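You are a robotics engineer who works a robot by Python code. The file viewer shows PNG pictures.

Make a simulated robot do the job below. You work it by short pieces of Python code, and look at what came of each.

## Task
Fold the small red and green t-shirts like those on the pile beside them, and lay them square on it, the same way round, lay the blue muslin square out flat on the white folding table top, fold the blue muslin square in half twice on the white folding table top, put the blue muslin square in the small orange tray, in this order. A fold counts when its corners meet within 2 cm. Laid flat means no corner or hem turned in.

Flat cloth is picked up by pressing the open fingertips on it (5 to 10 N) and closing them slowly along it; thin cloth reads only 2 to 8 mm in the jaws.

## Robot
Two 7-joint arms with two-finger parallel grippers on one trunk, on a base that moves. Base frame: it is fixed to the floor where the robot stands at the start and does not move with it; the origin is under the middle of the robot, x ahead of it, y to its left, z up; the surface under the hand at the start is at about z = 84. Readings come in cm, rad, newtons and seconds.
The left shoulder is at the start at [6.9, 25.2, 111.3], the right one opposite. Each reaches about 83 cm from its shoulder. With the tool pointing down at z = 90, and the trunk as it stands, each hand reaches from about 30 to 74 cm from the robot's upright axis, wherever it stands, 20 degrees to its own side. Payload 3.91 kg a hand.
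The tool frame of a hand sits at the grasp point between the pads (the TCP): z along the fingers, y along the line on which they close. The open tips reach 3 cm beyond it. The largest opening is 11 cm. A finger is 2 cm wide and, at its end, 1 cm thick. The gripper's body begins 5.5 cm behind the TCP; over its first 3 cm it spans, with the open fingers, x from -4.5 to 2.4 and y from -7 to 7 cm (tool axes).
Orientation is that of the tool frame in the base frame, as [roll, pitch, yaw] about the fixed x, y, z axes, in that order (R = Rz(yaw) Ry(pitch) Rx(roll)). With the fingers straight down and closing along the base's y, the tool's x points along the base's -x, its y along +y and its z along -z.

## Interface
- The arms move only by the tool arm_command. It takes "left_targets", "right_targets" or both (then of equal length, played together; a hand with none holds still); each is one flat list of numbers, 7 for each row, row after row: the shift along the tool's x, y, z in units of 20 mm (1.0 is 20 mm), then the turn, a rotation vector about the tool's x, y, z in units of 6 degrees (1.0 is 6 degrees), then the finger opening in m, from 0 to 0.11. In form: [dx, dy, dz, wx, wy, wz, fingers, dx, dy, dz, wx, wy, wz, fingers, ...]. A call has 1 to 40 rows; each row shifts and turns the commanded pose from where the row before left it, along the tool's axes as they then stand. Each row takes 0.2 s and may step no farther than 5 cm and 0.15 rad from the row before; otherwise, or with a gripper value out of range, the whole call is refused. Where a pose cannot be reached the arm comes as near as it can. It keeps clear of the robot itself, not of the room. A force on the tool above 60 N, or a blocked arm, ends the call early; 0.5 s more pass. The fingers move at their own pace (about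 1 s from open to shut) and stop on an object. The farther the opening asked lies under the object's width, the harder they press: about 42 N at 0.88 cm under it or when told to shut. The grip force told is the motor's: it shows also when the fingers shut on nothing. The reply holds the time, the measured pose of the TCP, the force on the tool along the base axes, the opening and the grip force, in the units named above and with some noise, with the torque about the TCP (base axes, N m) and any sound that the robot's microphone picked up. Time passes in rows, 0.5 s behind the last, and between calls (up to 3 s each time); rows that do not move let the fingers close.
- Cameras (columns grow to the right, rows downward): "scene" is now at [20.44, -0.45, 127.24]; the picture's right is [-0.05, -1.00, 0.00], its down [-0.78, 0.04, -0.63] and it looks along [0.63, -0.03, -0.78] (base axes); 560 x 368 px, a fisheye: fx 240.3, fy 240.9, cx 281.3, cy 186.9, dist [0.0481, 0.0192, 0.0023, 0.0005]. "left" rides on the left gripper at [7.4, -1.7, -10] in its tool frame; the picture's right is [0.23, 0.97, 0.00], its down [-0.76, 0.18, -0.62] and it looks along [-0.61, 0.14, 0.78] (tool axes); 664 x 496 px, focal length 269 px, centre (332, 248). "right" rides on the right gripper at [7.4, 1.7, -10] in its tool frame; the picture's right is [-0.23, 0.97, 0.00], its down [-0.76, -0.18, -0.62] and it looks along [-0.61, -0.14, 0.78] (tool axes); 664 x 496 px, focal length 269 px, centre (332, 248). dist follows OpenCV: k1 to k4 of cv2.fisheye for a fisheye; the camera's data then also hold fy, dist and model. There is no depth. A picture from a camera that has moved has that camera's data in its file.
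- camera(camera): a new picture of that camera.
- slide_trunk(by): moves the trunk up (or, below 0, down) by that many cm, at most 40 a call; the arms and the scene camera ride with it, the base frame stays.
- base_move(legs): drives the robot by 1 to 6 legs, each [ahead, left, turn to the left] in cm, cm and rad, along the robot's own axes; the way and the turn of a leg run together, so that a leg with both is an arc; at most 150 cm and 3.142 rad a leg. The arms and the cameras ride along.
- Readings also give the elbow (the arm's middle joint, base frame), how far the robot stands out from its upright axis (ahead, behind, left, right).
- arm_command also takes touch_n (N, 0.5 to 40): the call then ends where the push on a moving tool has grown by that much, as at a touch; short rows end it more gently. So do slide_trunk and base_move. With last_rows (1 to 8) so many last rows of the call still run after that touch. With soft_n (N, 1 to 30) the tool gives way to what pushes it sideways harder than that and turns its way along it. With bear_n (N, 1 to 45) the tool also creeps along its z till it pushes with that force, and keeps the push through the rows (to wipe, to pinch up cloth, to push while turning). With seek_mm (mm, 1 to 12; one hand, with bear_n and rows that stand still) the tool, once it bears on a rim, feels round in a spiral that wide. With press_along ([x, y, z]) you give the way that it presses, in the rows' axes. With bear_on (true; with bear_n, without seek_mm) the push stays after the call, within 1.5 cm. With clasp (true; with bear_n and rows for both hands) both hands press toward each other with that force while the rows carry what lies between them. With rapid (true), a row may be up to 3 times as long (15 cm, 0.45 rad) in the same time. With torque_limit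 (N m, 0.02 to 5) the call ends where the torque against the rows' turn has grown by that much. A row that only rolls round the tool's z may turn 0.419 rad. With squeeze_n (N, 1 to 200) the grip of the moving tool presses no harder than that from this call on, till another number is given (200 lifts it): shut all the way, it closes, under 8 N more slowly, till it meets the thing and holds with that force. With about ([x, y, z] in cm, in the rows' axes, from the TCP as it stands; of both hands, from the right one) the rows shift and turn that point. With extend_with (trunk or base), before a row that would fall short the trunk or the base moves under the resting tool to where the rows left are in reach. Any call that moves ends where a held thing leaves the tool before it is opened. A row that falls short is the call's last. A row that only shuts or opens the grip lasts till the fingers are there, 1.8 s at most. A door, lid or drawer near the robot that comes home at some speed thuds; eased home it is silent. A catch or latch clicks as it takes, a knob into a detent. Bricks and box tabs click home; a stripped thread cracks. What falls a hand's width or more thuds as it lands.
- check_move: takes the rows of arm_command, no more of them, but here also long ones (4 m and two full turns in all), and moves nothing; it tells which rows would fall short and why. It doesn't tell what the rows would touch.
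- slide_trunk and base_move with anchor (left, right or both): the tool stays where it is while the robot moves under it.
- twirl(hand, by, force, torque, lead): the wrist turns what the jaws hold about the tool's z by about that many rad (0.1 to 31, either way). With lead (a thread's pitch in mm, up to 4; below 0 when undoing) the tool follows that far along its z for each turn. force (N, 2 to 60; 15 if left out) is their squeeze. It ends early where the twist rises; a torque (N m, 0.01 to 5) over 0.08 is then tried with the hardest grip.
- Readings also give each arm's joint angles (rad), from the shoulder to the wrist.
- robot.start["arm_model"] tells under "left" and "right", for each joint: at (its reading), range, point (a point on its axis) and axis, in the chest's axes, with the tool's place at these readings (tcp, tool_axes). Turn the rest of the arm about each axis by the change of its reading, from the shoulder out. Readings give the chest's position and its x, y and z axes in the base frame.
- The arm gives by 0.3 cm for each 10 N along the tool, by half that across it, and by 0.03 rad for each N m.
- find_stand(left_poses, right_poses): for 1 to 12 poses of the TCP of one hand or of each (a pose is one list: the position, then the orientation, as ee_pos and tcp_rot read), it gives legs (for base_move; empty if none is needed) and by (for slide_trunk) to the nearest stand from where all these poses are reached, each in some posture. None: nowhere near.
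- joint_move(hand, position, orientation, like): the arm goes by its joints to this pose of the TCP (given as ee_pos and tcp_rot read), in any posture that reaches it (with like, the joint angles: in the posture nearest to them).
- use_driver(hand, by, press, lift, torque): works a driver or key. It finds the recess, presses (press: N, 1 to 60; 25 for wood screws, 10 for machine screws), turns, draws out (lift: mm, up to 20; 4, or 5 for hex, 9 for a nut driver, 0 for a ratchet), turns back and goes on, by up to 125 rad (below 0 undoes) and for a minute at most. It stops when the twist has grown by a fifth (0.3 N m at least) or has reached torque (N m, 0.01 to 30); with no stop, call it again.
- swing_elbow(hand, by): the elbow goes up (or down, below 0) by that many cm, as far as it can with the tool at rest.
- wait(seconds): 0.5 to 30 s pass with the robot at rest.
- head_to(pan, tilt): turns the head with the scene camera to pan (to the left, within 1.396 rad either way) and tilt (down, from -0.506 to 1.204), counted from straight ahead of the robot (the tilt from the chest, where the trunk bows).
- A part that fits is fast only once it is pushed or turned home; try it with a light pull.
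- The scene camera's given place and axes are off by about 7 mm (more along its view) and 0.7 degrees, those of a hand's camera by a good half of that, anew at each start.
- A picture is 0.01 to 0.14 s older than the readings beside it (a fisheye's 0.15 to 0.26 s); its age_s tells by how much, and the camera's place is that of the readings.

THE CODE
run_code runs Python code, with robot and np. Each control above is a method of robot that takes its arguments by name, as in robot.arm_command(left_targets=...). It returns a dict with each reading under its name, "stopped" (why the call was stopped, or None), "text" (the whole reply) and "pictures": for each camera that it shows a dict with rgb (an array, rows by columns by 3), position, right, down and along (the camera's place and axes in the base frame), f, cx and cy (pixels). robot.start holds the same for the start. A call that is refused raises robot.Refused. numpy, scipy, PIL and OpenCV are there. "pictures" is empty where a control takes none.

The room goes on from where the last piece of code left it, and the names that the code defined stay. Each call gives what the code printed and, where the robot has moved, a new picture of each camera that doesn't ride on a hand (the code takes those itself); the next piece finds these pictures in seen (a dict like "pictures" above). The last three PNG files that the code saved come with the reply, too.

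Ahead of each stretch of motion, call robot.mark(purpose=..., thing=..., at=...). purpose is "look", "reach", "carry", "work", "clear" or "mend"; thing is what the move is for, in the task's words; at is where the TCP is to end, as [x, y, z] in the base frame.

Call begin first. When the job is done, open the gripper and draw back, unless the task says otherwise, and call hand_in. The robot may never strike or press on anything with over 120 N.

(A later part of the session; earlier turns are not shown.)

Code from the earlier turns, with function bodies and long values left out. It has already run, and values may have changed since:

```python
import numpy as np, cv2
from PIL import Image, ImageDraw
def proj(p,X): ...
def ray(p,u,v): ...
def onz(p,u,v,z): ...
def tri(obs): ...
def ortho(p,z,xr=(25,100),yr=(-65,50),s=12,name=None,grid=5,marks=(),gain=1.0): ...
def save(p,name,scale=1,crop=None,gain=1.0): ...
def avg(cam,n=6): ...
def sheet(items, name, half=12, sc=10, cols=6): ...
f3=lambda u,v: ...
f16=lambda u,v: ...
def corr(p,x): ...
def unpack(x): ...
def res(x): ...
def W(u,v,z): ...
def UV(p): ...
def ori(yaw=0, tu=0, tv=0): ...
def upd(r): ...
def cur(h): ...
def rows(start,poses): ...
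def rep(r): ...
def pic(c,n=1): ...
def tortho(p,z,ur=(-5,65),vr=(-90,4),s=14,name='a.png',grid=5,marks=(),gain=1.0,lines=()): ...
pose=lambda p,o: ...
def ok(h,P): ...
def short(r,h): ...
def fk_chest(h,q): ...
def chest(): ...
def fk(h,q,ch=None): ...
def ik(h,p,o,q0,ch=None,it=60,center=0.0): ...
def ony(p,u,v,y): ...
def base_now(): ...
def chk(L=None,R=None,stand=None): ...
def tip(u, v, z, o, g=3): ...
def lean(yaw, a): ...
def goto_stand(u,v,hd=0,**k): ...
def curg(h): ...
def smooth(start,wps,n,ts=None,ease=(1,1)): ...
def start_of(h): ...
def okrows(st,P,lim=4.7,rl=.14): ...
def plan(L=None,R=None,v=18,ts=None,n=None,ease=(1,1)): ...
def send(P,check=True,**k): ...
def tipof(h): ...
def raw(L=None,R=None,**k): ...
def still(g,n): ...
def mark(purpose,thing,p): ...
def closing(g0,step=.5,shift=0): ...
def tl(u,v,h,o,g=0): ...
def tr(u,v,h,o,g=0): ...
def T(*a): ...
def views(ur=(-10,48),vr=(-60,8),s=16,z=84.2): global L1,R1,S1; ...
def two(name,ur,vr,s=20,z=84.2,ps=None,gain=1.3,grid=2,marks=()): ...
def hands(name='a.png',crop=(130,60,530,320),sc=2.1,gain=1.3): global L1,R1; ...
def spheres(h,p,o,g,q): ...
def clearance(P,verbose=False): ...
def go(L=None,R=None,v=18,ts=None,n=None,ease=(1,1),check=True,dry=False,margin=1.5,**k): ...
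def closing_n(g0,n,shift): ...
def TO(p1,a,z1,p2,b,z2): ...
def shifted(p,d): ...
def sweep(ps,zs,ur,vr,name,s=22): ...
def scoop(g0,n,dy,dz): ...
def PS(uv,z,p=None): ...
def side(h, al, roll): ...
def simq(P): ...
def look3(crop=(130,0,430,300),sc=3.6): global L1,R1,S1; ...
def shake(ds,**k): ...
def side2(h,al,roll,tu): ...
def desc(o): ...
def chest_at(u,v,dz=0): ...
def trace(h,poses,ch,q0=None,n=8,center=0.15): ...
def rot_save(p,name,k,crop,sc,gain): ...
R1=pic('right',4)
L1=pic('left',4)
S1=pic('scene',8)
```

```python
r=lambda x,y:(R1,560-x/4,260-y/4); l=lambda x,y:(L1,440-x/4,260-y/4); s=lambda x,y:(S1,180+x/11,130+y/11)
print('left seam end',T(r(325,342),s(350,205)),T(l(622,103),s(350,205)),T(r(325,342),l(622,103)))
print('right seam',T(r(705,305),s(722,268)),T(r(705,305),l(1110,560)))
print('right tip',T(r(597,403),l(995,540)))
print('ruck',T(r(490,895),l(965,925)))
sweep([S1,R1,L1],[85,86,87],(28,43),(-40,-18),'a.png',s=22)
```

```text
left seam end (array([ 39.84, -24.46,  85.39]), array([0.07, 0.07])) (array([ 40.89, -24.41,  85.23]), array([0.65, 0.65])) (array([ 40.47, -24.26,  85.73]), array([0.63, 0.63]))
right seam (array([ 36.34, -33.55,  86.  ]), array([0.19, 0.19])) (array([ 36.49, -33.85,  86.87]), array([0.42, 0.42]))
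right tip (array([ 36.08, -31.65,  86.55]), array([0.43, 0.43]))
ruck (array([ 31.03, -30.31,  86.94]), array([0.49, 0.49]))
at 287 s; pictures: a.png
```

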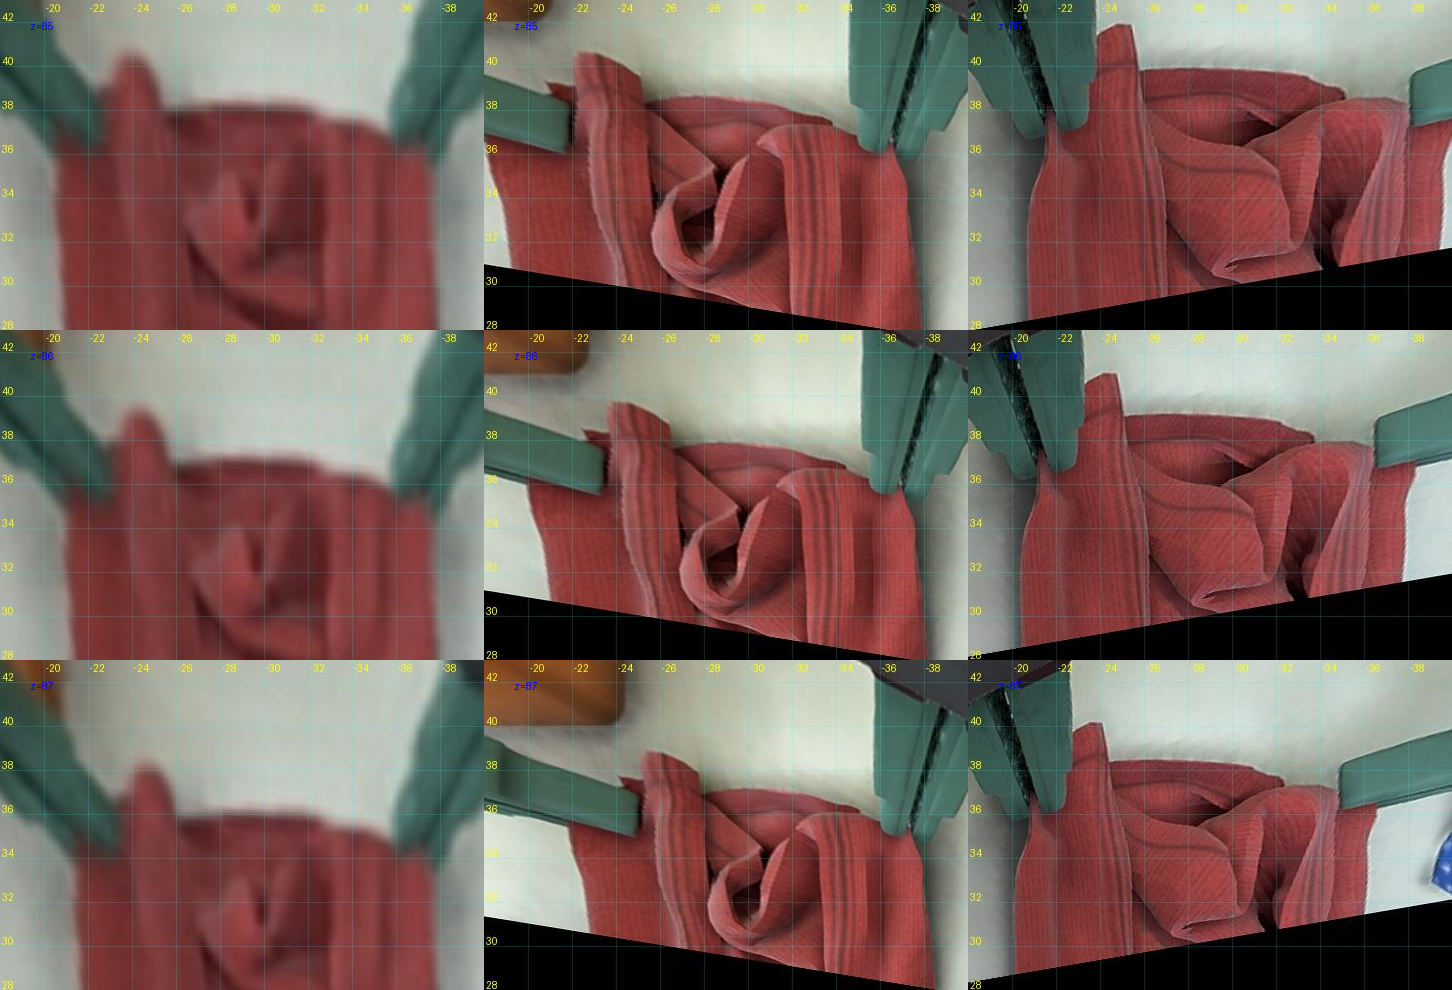

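```python
mark('mend','red t-shirt left seam corner',tl(38.6,-24.6,0.7,side('left',10,0),3))
go(L=[tl(37.5,-21.2,1.8,side('left',28,0),1.8),tl(37.8,-21.8,4,side('left',20,0),2.8),tl(38.6,-24.5,3.4,side('left',10,0),3)],ts=[1.2,2,3],n=9)
views((24,46),(-44,-14),26,85.5)
```

```text
clear min 5.2 at row 9/9, end 5.2; body over table 5.6
t=289.6 stop=None
 l pos [69.89 17.43 90.82] uv [ 38.61 -23.94] F [ 0.2 -0.3  0. ] open 2.88 grip 0 elbow [ 41.42  33.21 108.31]
 r pos [69.22  2.91 87.87] uv [ 36.91 -38.38] F [-0.5 -0.5 -0.1] open 0.20 grip 29 elbow [ 46.2  -25.98 108.61]
 base [4.47, -1.22, 0.072] chest [9.38, -0.89, 112.24]
 rows 9
at 290 s; pictures: scene, d.png, a.png
```

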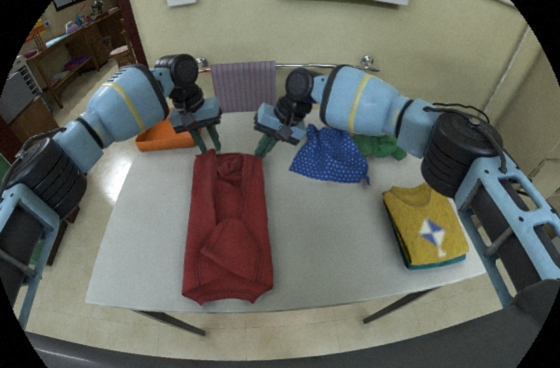

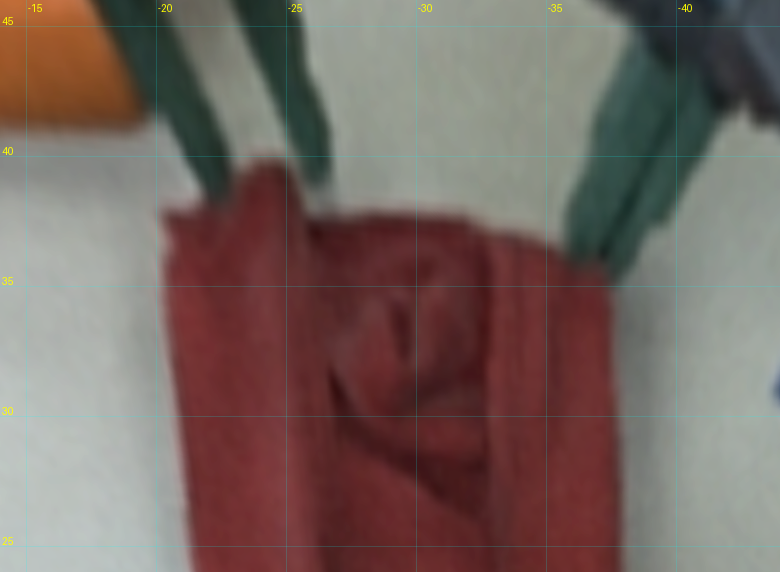

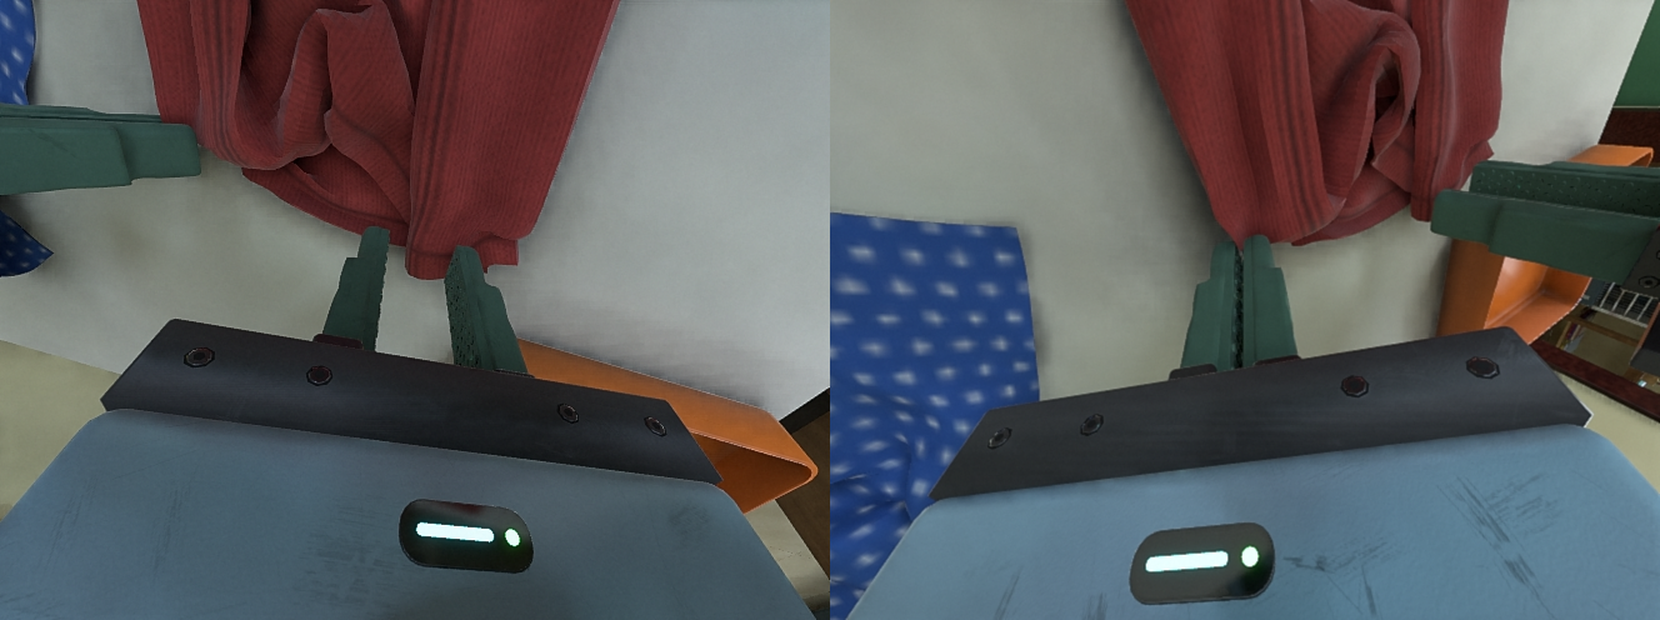

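```python
go(L=[tl(38.8,-24.9,0.85,side('left',10,0),3)],n=4)
raw(L=closing_n(3,5,0.3))
go(L=[tl(39,-23.5,4.5,side('left',20,0)),tl(38.8,-19.5,5,side('left',30,0)),tl(38.4,-17,3,side('left',35,0))],v=14)
views((20,46),(-44,-10),24,85.5)
```

```text
clear min 4.6 at row 4/4, end 4.6; body over table 5.5
t=290.8 stop=None
 l pos [70.05 16.96 88.43] uv [ 38.73 -24.42] F [0.1 0.5 2.8] open 2.88 grip 0 elbow [ 41.51  32.4  107.09]
 r pos [69.2   2.9  87.92] uv [ 36.89 -38.38] F [-0.5 -0.6  0. ] open 0.20 grip 29 elbow [ 46.2  -25.98 108.61]
 base [4.47, -1.22, 0.072] chest [9.34, -0.89, 112.25]
 rows 4
t=293.1 stop=None
 l pos [70.12 17.35 88.28] uv [ 38.83 -24.04] F [ 0.3 -0.9  1.9] open 0.25 grip 42 elbow [ 41.42  32.67 107.02]
 r pos [69.21  2.9  87.89] uv [ 36.9  -38.39] F [-0.4 -0.7 -0.1] open 0.20 grip 29 elbow [ 46.2  -25.98 108.61]
 base [4.48, -1.22, 0.072] chest [9.37, -0.89, 112.24]
 tips [ 38.84 -24.56  85.33] [ 36.9  -36.89  85.29]
clear min 5.4 at row 1/7, end 17.4; body over table 5.5
t=295.0 stop=None
 l pos [69.09 26.13 89.93] uv [ 38.43 -15.21] F [ 0.3 -0.8 -0.1] open 0.25 grip 42 elbow [ 37.79  40.59 104.59]
 r pos [69.21  2.92 87.9 ] uv [ 36.9  -38.37] F [-0.3 -0.4 -0.3] open 0.20 grip 29 elbow [ 46.2  -25.98 108.61]
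 base [4.48, -1.22, 0.072] chest [9.39, -0.89, 112.22]
 rows 7
at 295 s; pictures: scene, d.png, a.png
```

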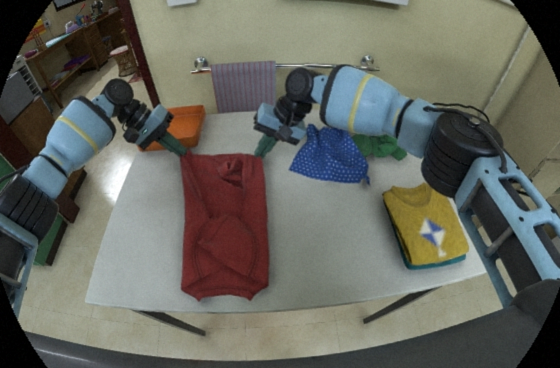

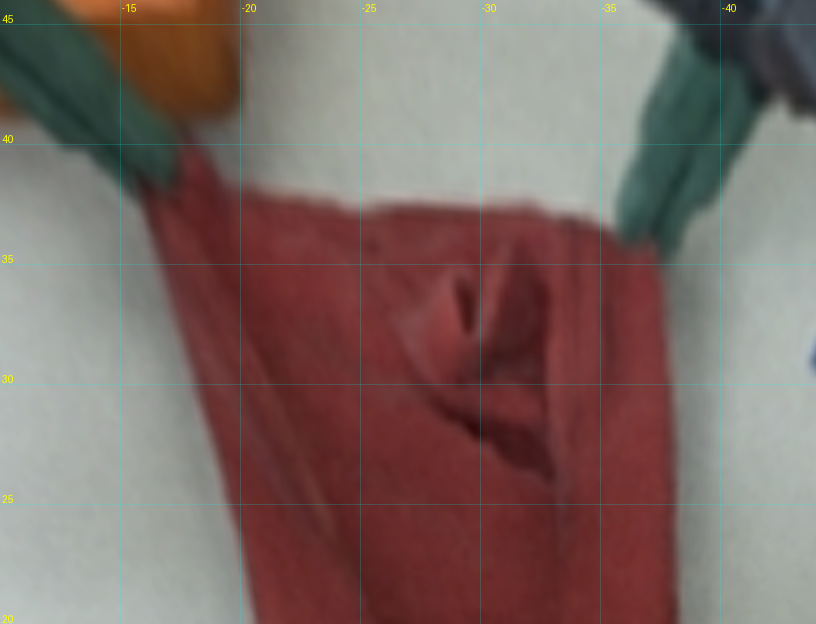

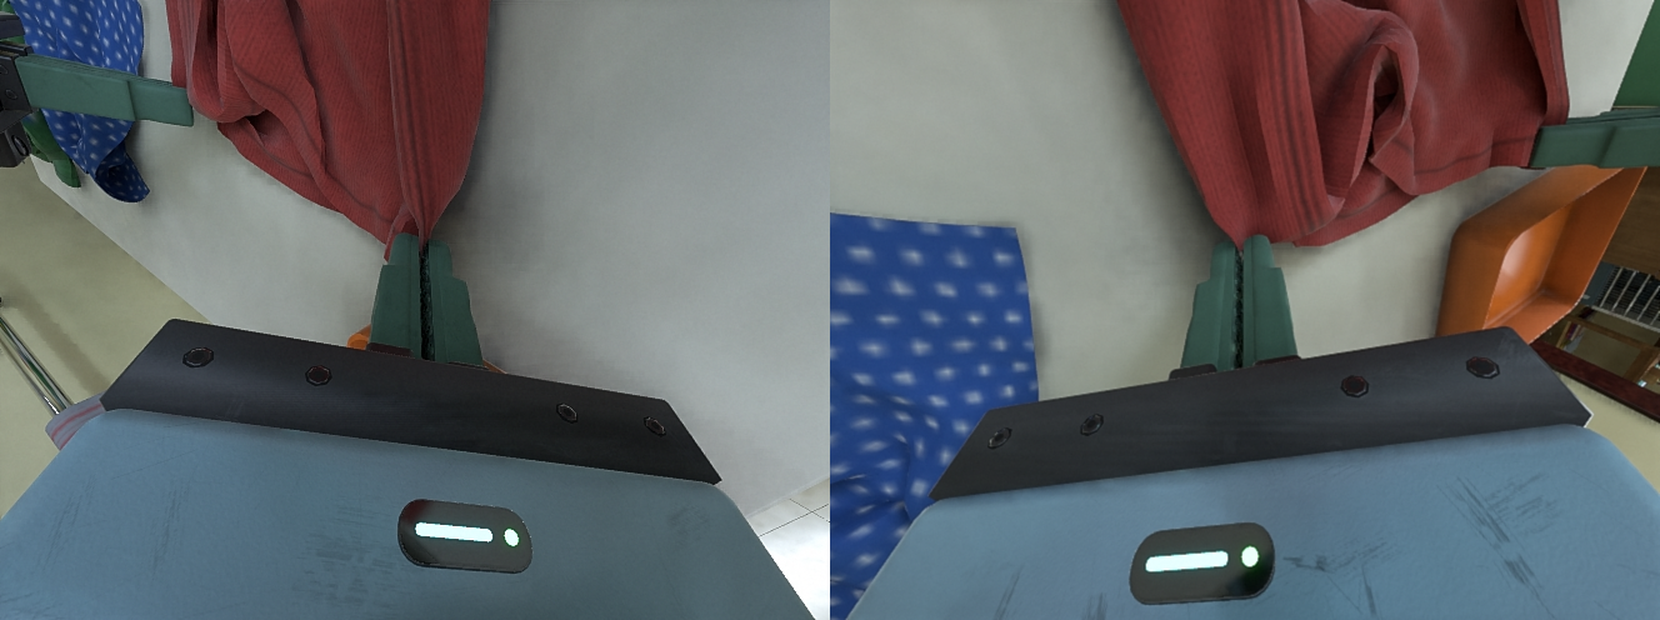

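```python
mark('mend','red t-shirt right seam corner',tr(35.6,-33.5,1.2,side('right',8,0),3))
go(R=[tr(36.9,-37.2,1.8,side('right',28,0),1.8),tr(36.6,-36.6,4.4,side('right',20,0),2.8),tr(35.8,-33.6,3.8,side('right',8,0),3)],ts=[1.2,2,3],n=9)
views((24,46),(-44,-14),26,86)
rot_save(R1,'b.png',180,(200,60,480,260),4.5,1.6)
```

```text
clear min 9.9 at row 9/9, end 9.9; body over table 5.6
t=297.2 stop=None
 l pos [69.07 26.07 89.94] uv [ 38.4  -15.26] F [ 0.5 -0.8 -0.3] open 0.25 grip 42 elbow [ 37.8   40.58 104.69]
 r pos [67.79  7.16 90.59] uv [ 35.78 -34.04] F [-0.2 -0.5 -0.1] open 2.88 grip 0 elbow [ 44.69 -15.5  111.9 ]
 base [4.47, -1.22, 0.072] chest [9.38, -0.9, 112.22]
 rows 9
at 297 s; pictures: scene, d.png, a.png, b.png
```

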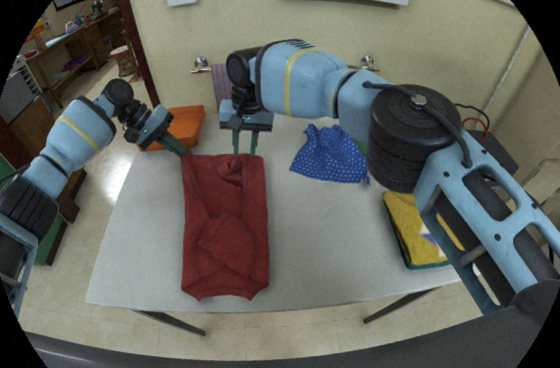

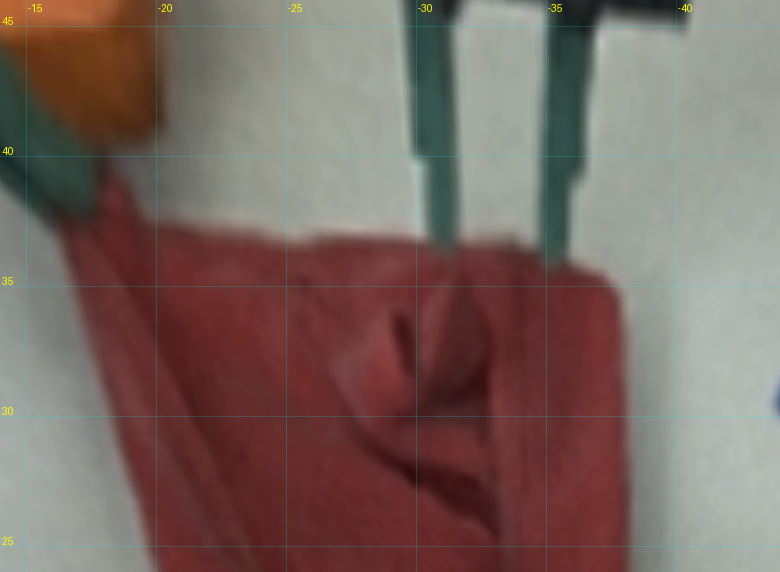

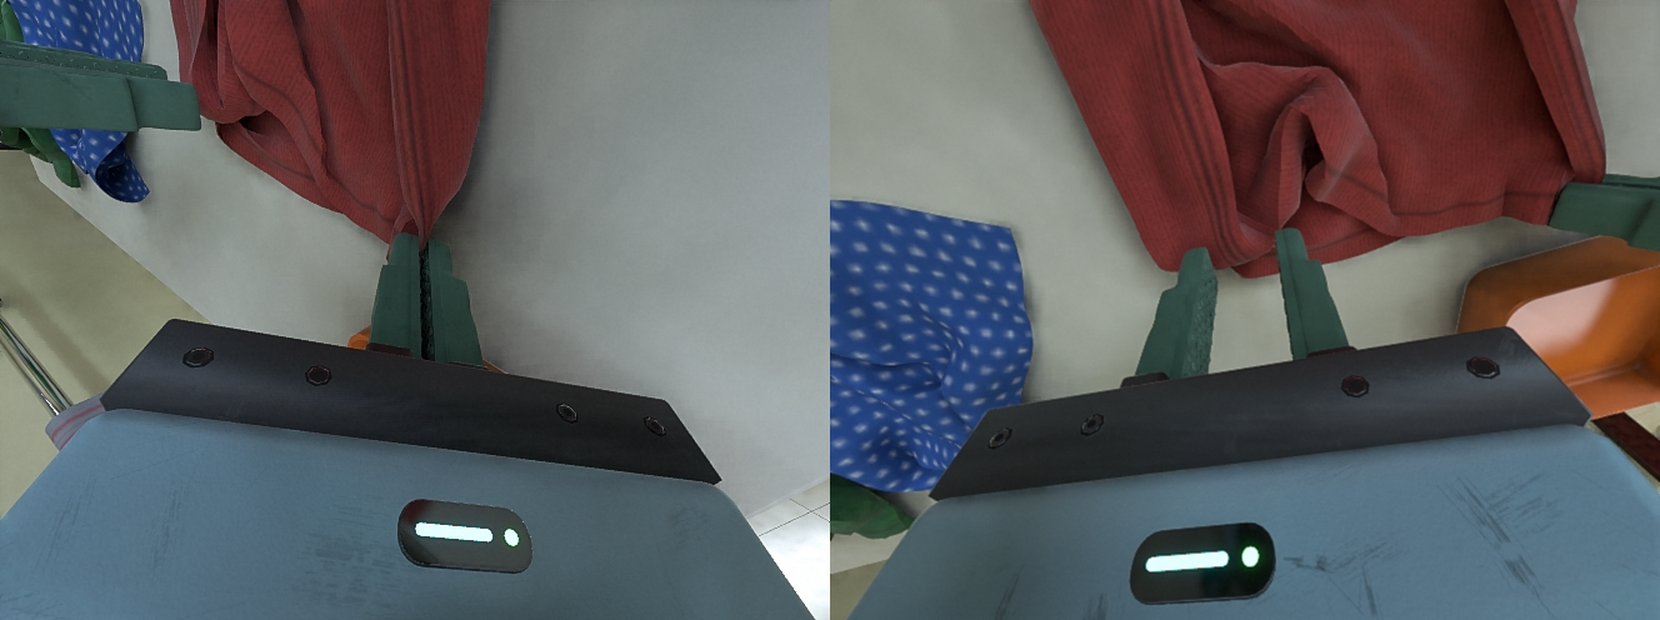

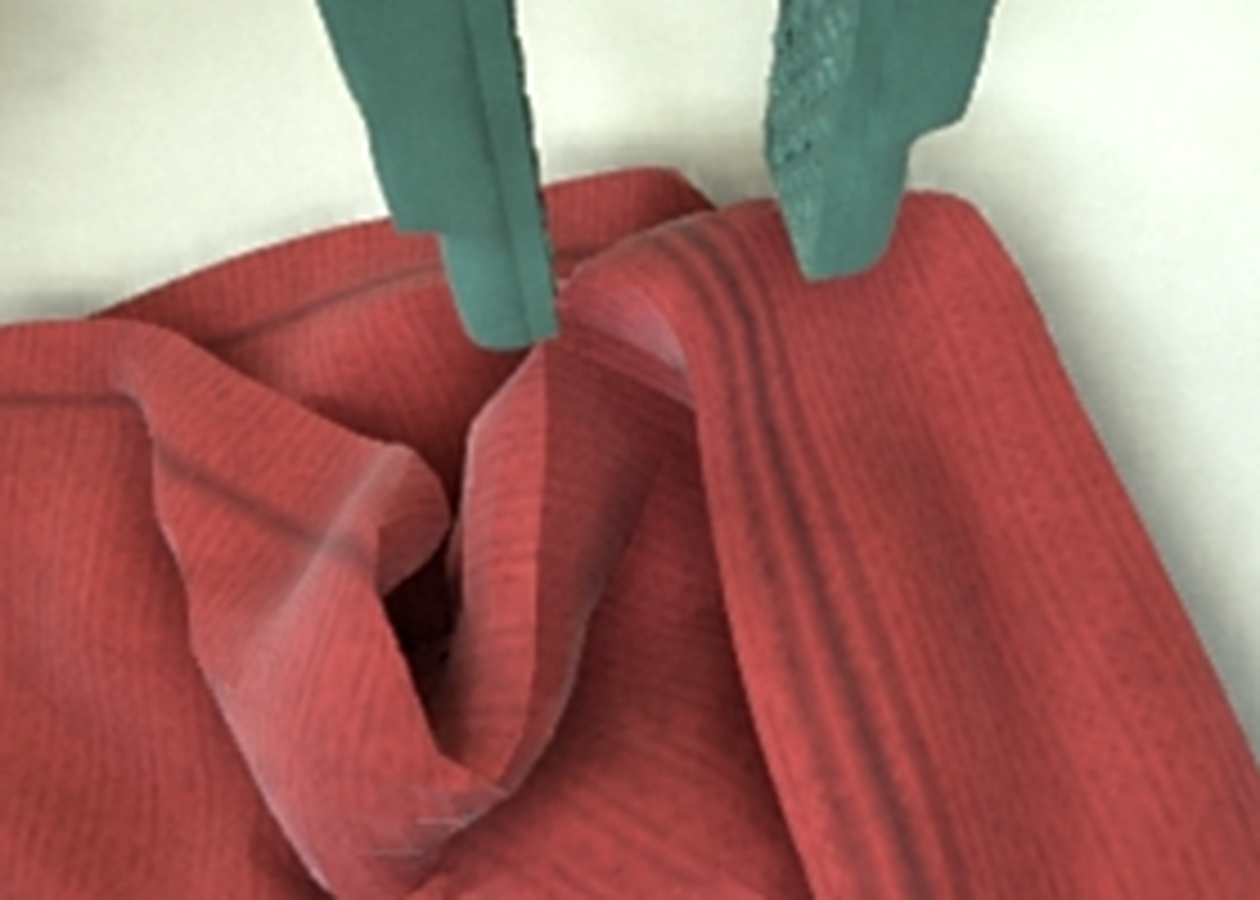

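```python
go(R=[tr(35.0,-33.8,3.0,side('right',8,0),2.8),tr(34.9,-33.8,1.3,side('right',8,0),2.8)],n=4)
raw(R=closing_n(2.8,5,0.25))
go(R=[tr(35.2,-35,5,side('right',18,0)),tr(35.2,-38.5,5.5,side('right',28,0)),tr(35,-40.8,4,side('right',35,0))],
   L=[tl(38.4,-17,3.5,side('left',35,0)),tl(38.4,-17,4,side('left',35,0)),tl(38.4,-17,4,side('left',35,0))],ts=[1,2,3],v=14)
views((20,46),(-46,-12),24,86.5)
```

```text
clear min 9.9 at row 1/4, end 10.3; body over table 6.9
t=298.8 stop=None
 l pos [69.07 26.1  89.93] uv [ 38.41 -15.23] F [ 0.4 -0.8 -0.2] open 0.25 grip 42 elbow [ 37.77  40.62 104.61]
 r pos [66.95  6.95 88.  ] uv [ 34.93 -34.19] F [-0.6 -0.3  0.3] open 2.88 grip 0 elbow [ 45.11 -16.9  111.42]
 base [4.48, -1.22, 0.072] chest [9.38, -0.87, 112.16]
 rows 4
t=301.0 stop=None
 l pos [69.07 26.09 89.93] uv [ 38.4  -15.24] F [ 0.4 -0.6 -0.2] open 0.25 grip 42 elbow [ 37.77  40.62 104.61]
 r pos [66.92  7.29 88.06] uv [ 34.93 -33.84] F [-0.7 -0.6  0.1] open 0.23 grip 42 elbow [ 45.   -16.37 111.29]
 base [4.48, -1.22, 0.072] chest [9.38, -0.88, 112.16]
 tips [ 38.38 -16.95  87.46] [ 34.94 -33.44  85.09]
clear min 10.5 at row 1/6, end 21.5; body over table 7.0
t=302.6 stop=None
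 l pos [69.11 26.08 90.93] uv [ 38.44 -15.26] F [ 0.6 -0.7 -0.5] open 0.25 grip 42 elbow [ 37.72  40.9  104.9 ]
 r pos [67.69 -1.38 90.18] uv [ 35.08 -42.55] F [-0.6 -0.5 -0.1] open 0.23 grip 42 elbow [ 45.59 -32.6  109.3 ]
 base [4.47, -1.22, 0.072] chest [9.4, -0.87, 112.11]
 rows 6
at 303 s; pictures: scene, d.png, a.png
```

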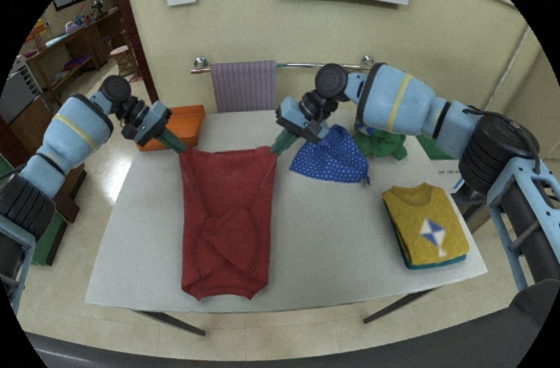

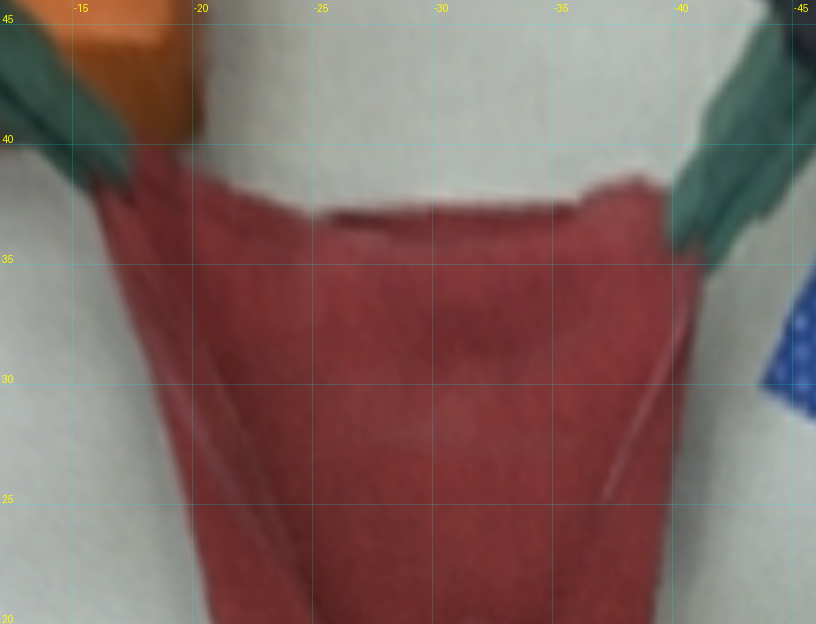

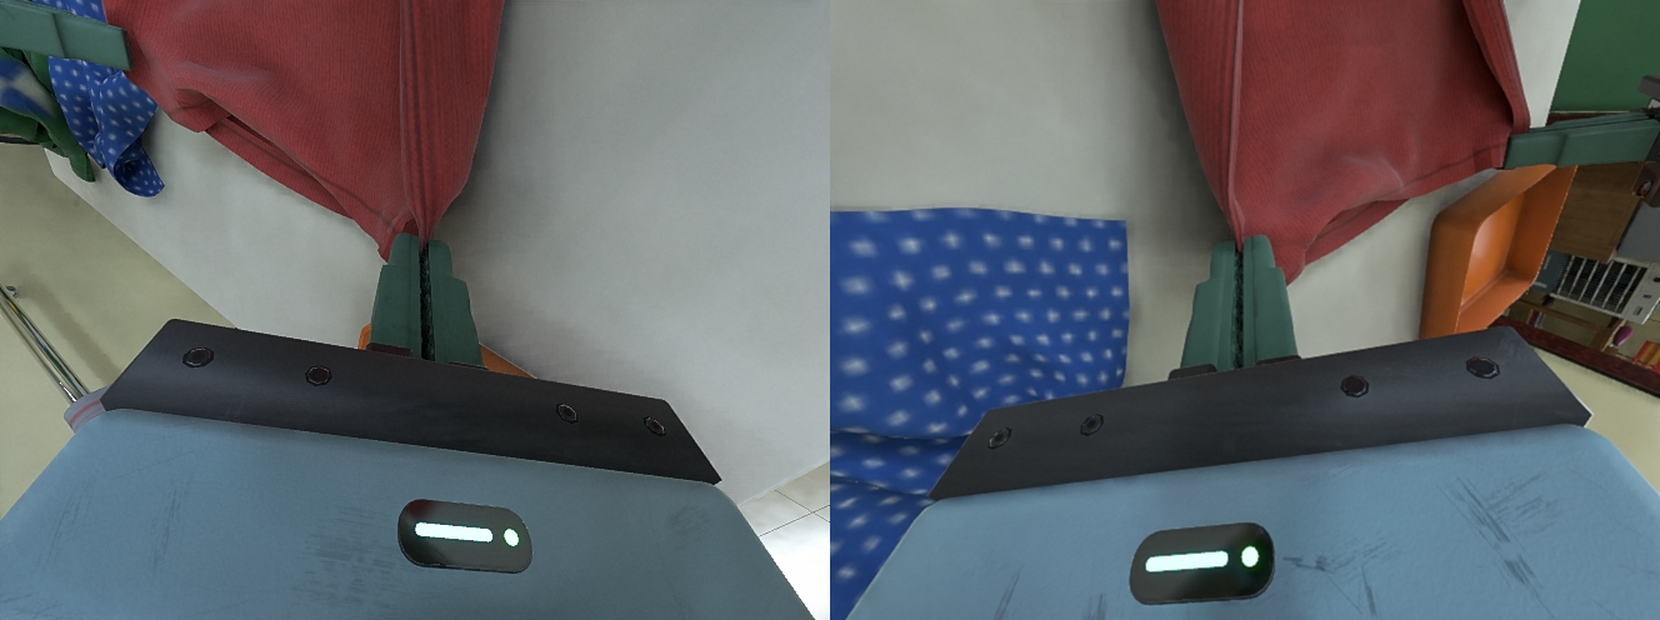

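```python
go(R=[tr(35.1,-41.8,3,side('right',40,0)),tr(35.1,-42,1.4,side('right',42,0))],
   L=[tl(38.6,-16.5,3,side('left',38,0)),tl(38.6,-16.4,1.6,side('left',38,0))],ts=[1,2],n=4)
views((-4,48),(-50,-10),18,84.5)
```

```text
clear min 22.2 at row 1/4, end 23.5; body over table 3.3
t=303.9 stop=None
 l pos [69.2  26.78 88.51] uv [ 38.58 -14.57] F [ 0.6 -0.7 -0.2] open 0.25 grip 42 elbow [ 37.5   40.69 103.5 ]
 r pos [67.76 -2.83 87.47] uv [ 35.05 -44.  ] F [-0.1 -0.5 -0.3] open 0.23 grip 42 elbow [ 44.79 -34.59 106.09]
 base [4.48, -1.22, 0.072] chest [9.39, -0.87, 112.11]
 rows 4
at 304 s; pictures: scene, d.png, a.png
```

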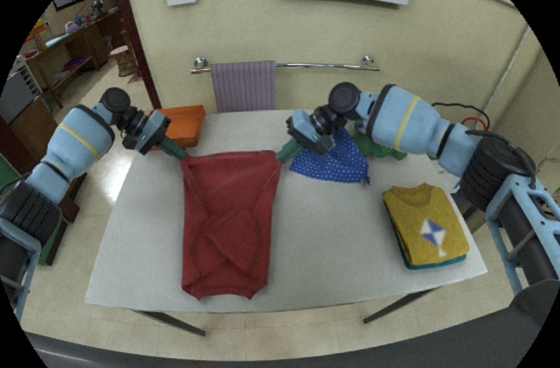

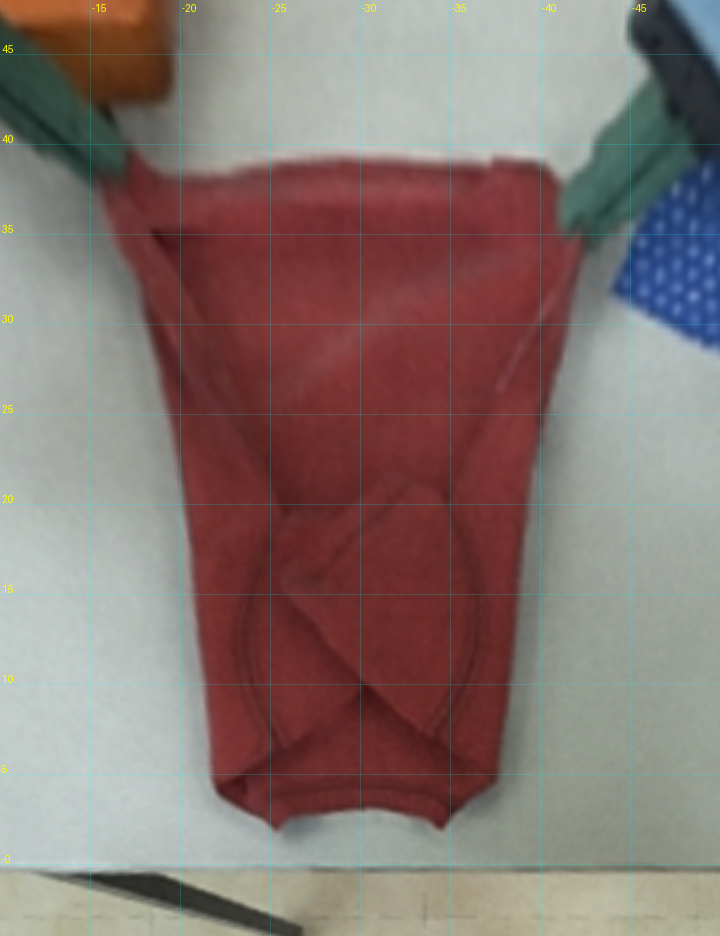

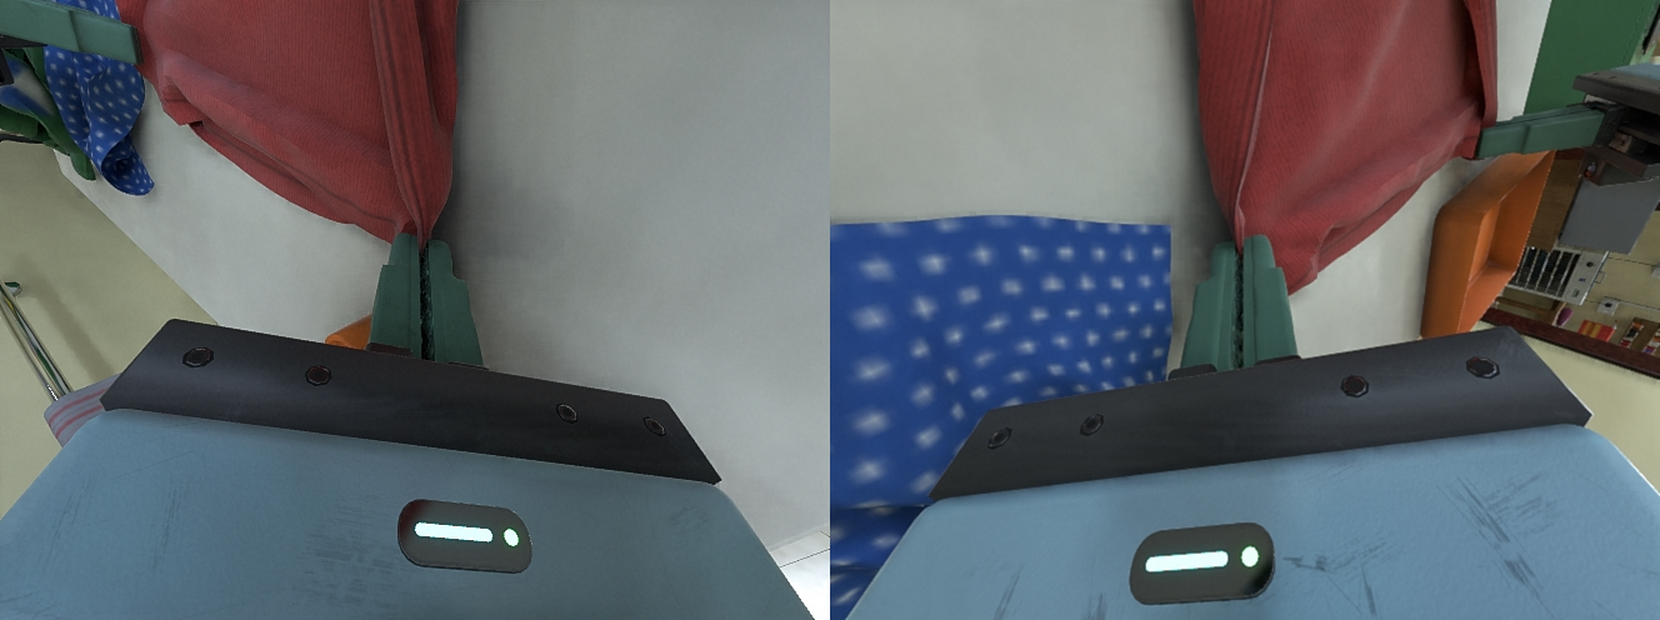

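```python
mark('mend','red t-shirt flaps',tl(38.6,-26.2,1.7,side('left',30,0),0))
go(L=[tl(38.6,-18.3,4.4,side('left',30,0)),tl(38.7,-21.8,5.3,side('left',24,0)),tl(38.8,-25,3.7,side('left',28,0)),tl(38.8,-26.2,1.8,side('left',30,0))],
   R=[tr(35.1,-40.2,4.4,side('right',32,0)),tr(35.2,-36.8,5.3,side('right',24,0)),tr(35.3,-33.6,3.7,side('right',28,0)),tr(35.3,-32.4,1.8,side('right',30,0))],ts=[1,2,3,3.7],n=10)
views((-4,48),(-50,-10),18,84.5)
```

```text
clear min 3.0 at row 10/10, end 3.0; body over table 4.3
t=306.4 stop=None
 l pos [70.07 16.64 88.83] uv [ 38.73 -24.74] F [ 0.7 -0.6 -0.2] open 0.25 grip 42 elbow [ 40.22  35.71 104.62]
 r pos [67.33  7.3  88.16] uv [ 35.34 -33.86] F [-0.8 -0.6  0.1] open 0.23 grip 42 elbow [ 46.19 -23.5  109.08]
 base [4.47, -1.22, 0.072] chest [9.43, -0.89, 112.05]
 rows 10
at 307 s; pictures: scene, d.png, a.png
```

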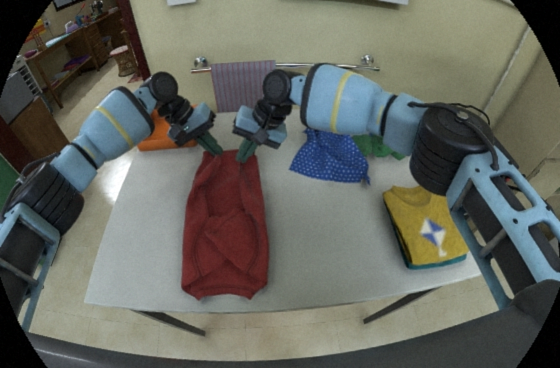

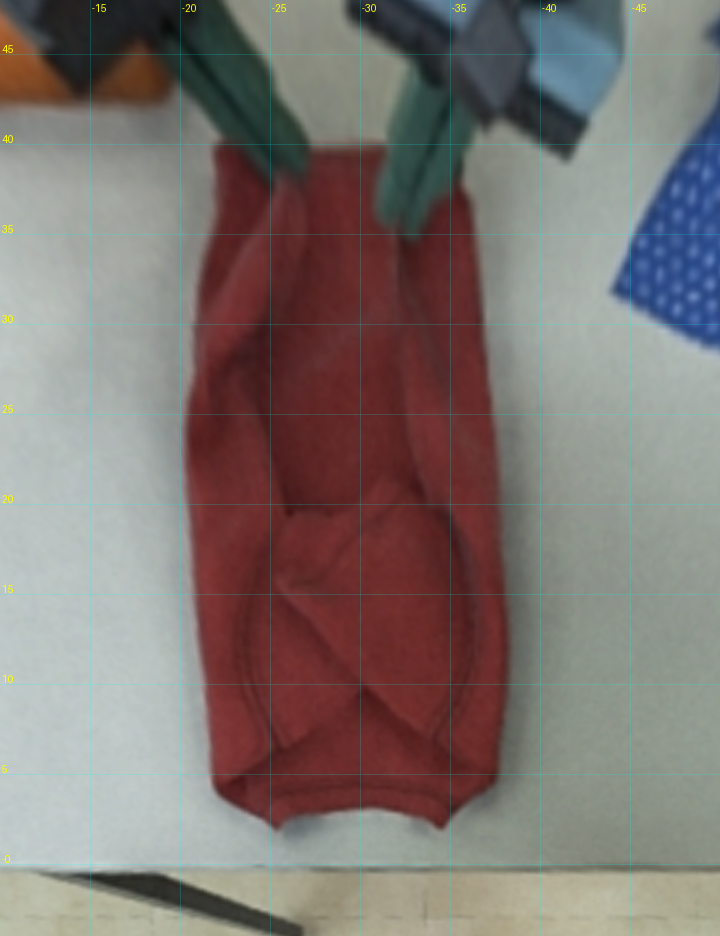

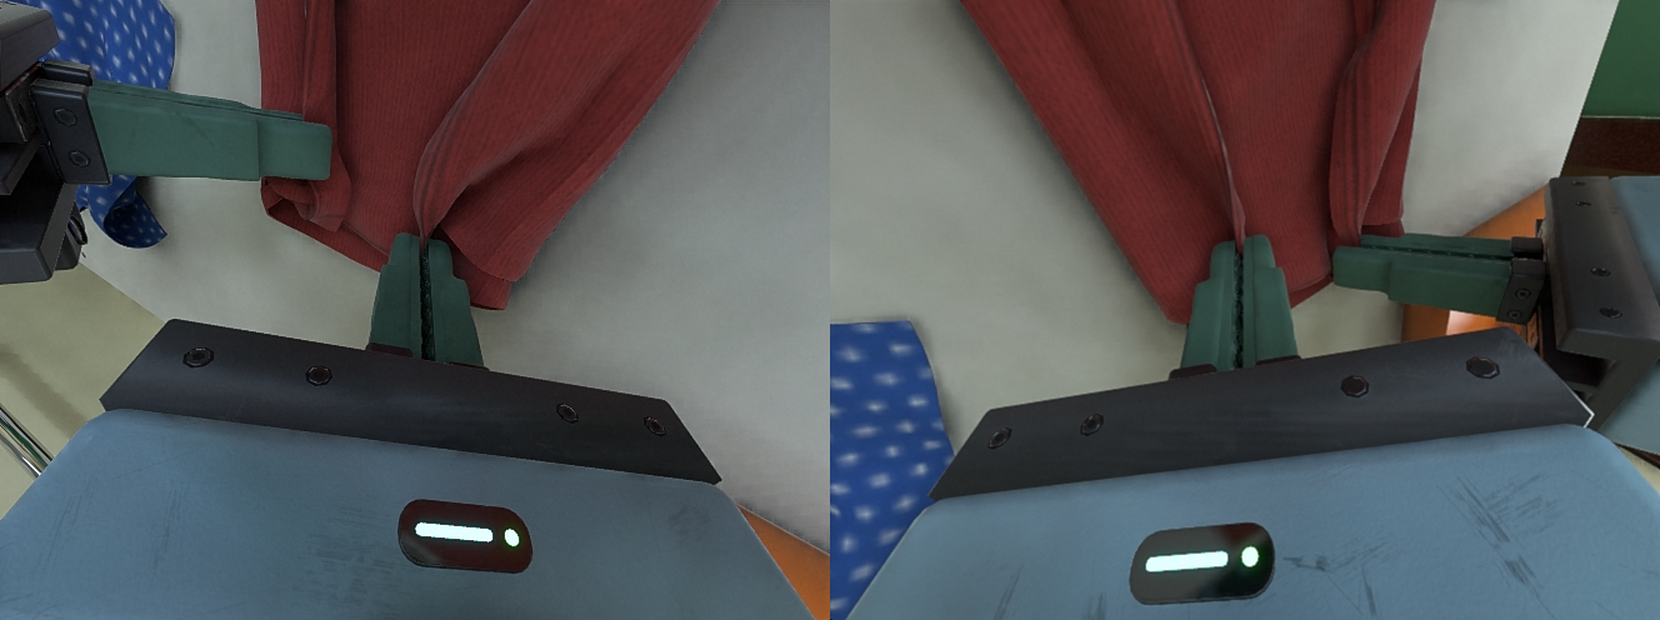

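```python
go(L=[tl(39.9,-26.7,2.2,side('left',30,0)),tl(40.7,-26.6,1.7,side('left',31,0))],
   R=[tr(36.3,-32.3,2.1,side('right',30,0)),tr(36.8,-32.3,1.7,side('right',31,0))],ts=[1,2],n=4)
views((-4,48),(-50,-10),18,84.5)
```

```text
clear min 2.5 at row 2/4, end 3.0; body over table 5.6
t=307.8 stop=None
 l pos [72.01 16.53 88.86] uv [ 40.66 -24.99] F [ 0.4 -0.4 -0.2] open 0.25 grip 42 elbow [ 41.21  32.8  105.22]
 r pos [68.84  7.44 88.16] uv [ 36.85 -33.83] F [-0.6 -0.6  0.1] open 0.23 grip 42 elbow [ 46.01 -21.88 108.4 ]
 base [4.47, -1.22, 0.072] chest [9.42, -0.88, 112.06]
 rows 4
at 308 s; pictures: scene, d.png, a.png
```

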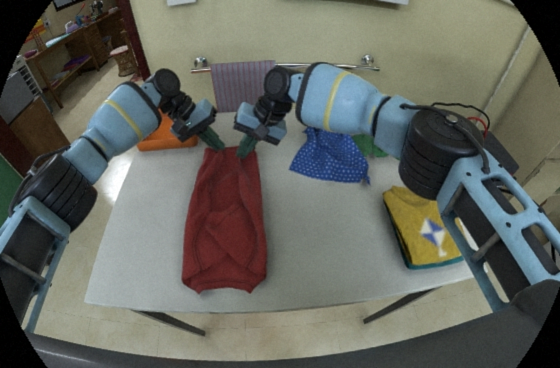

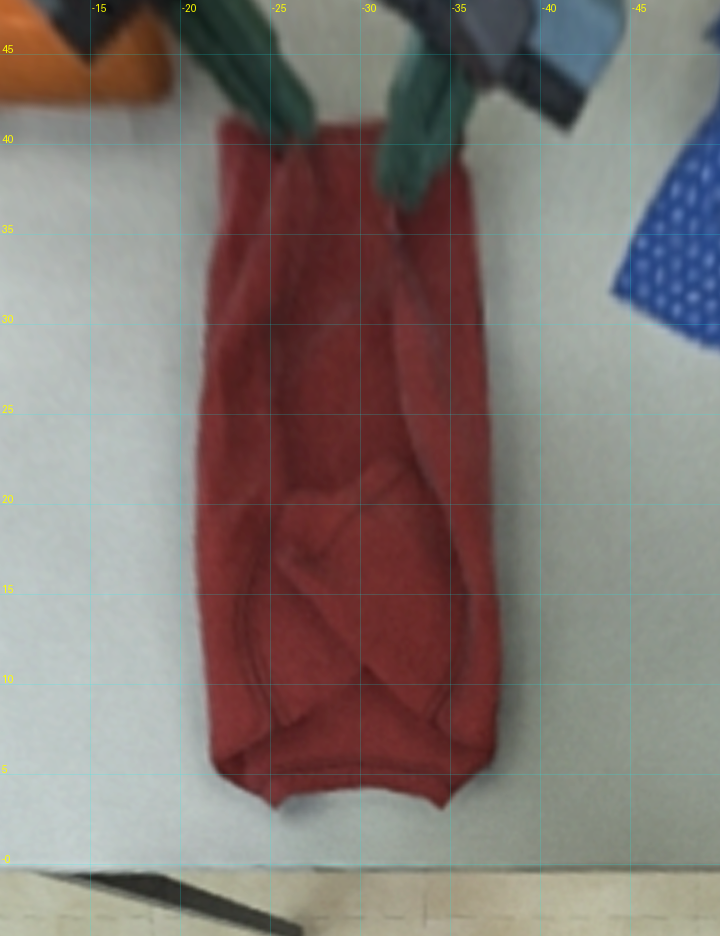

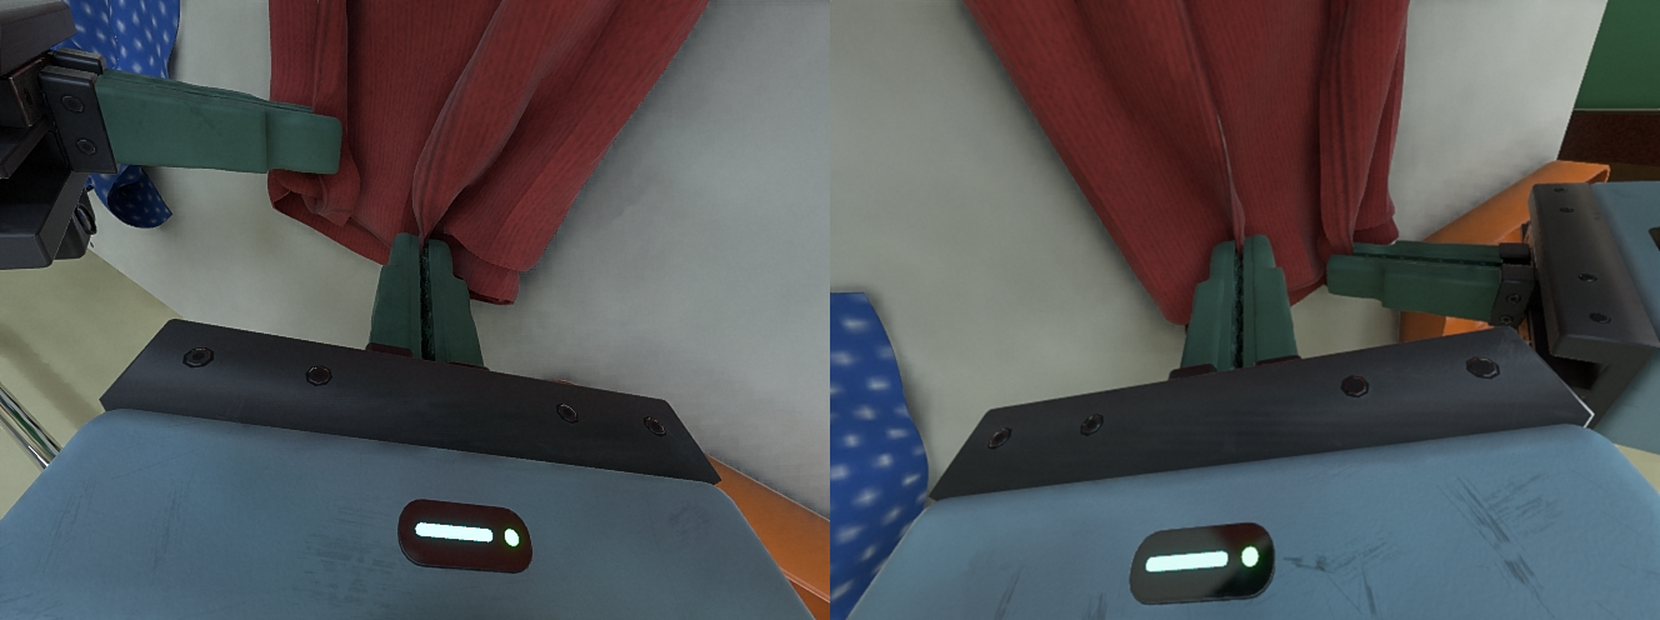

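```python
go(L=[tl(40.5,-26.0,1.4,side('left',28,0),0),tl(40.5,-25.8,1.6,side('left',28,0),2.0),tl(40.4,-24.6,4.2,side('left',22,0),2.4),tl(40,-22.8,4.6,side('left',12,0),3)],
   R=[tr(36.8,-32.9,1.4,side('right',28,0),0),tr(36.8,-33.1,1.6,side('right',28,0),2.0),tr(37.3,-34.2,4.2,side('right',22,0),2.4),tr(39.2,-35.6,4.6,side('right',12,0),3)],ts=[.7,2,3,4],n=12)
views((-4,48),(-50,-10),18,84.5)
rot_save(R1,'b.png',180,(200,0,560,260),4,1.6)
```

```text
clear min 2.2 at row 12/12, end 2.2; body over table 5.7
NOT SENT: right hand would fall short: row 12 (row 12: the arm is stretched; short by 0.3 cm and 0.017 rad; the last pose is in reach with the trunk moved by -5.0 cm; with extend_with the robot looks for a place from which the rows are in reach)
Traceback (most recent call last):
  File "code104", line 1, in <module>
    go(L=[tl(40.5,-26.0,1.4,side('left',28,0),0),tl(40.5,-25.8,1.6,side('left',28,0),2.0),tl(40.4,-24.6,4.2,side('left',22,0),2.4),tl(40,-22.8,4.6,side('left',12,0),3)],
    ~~^^^^^^^^^^^^^^^^^^^^^^^^^^^^^^^^^^^^^^^^^^^^^^^^^^^^^^^^^^^^^^^^^^^^^^^^^^^^^^^^^^^^^^^^^^^^^^^^^^^^^^^^^^^^^^^^^^^^^^^^^^^^^^^^^^^^^^^^^^^^^^^^^^^^^^^^^^^^^^^^^^^
Exception: reach
at 308 s; pictures: scene
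```

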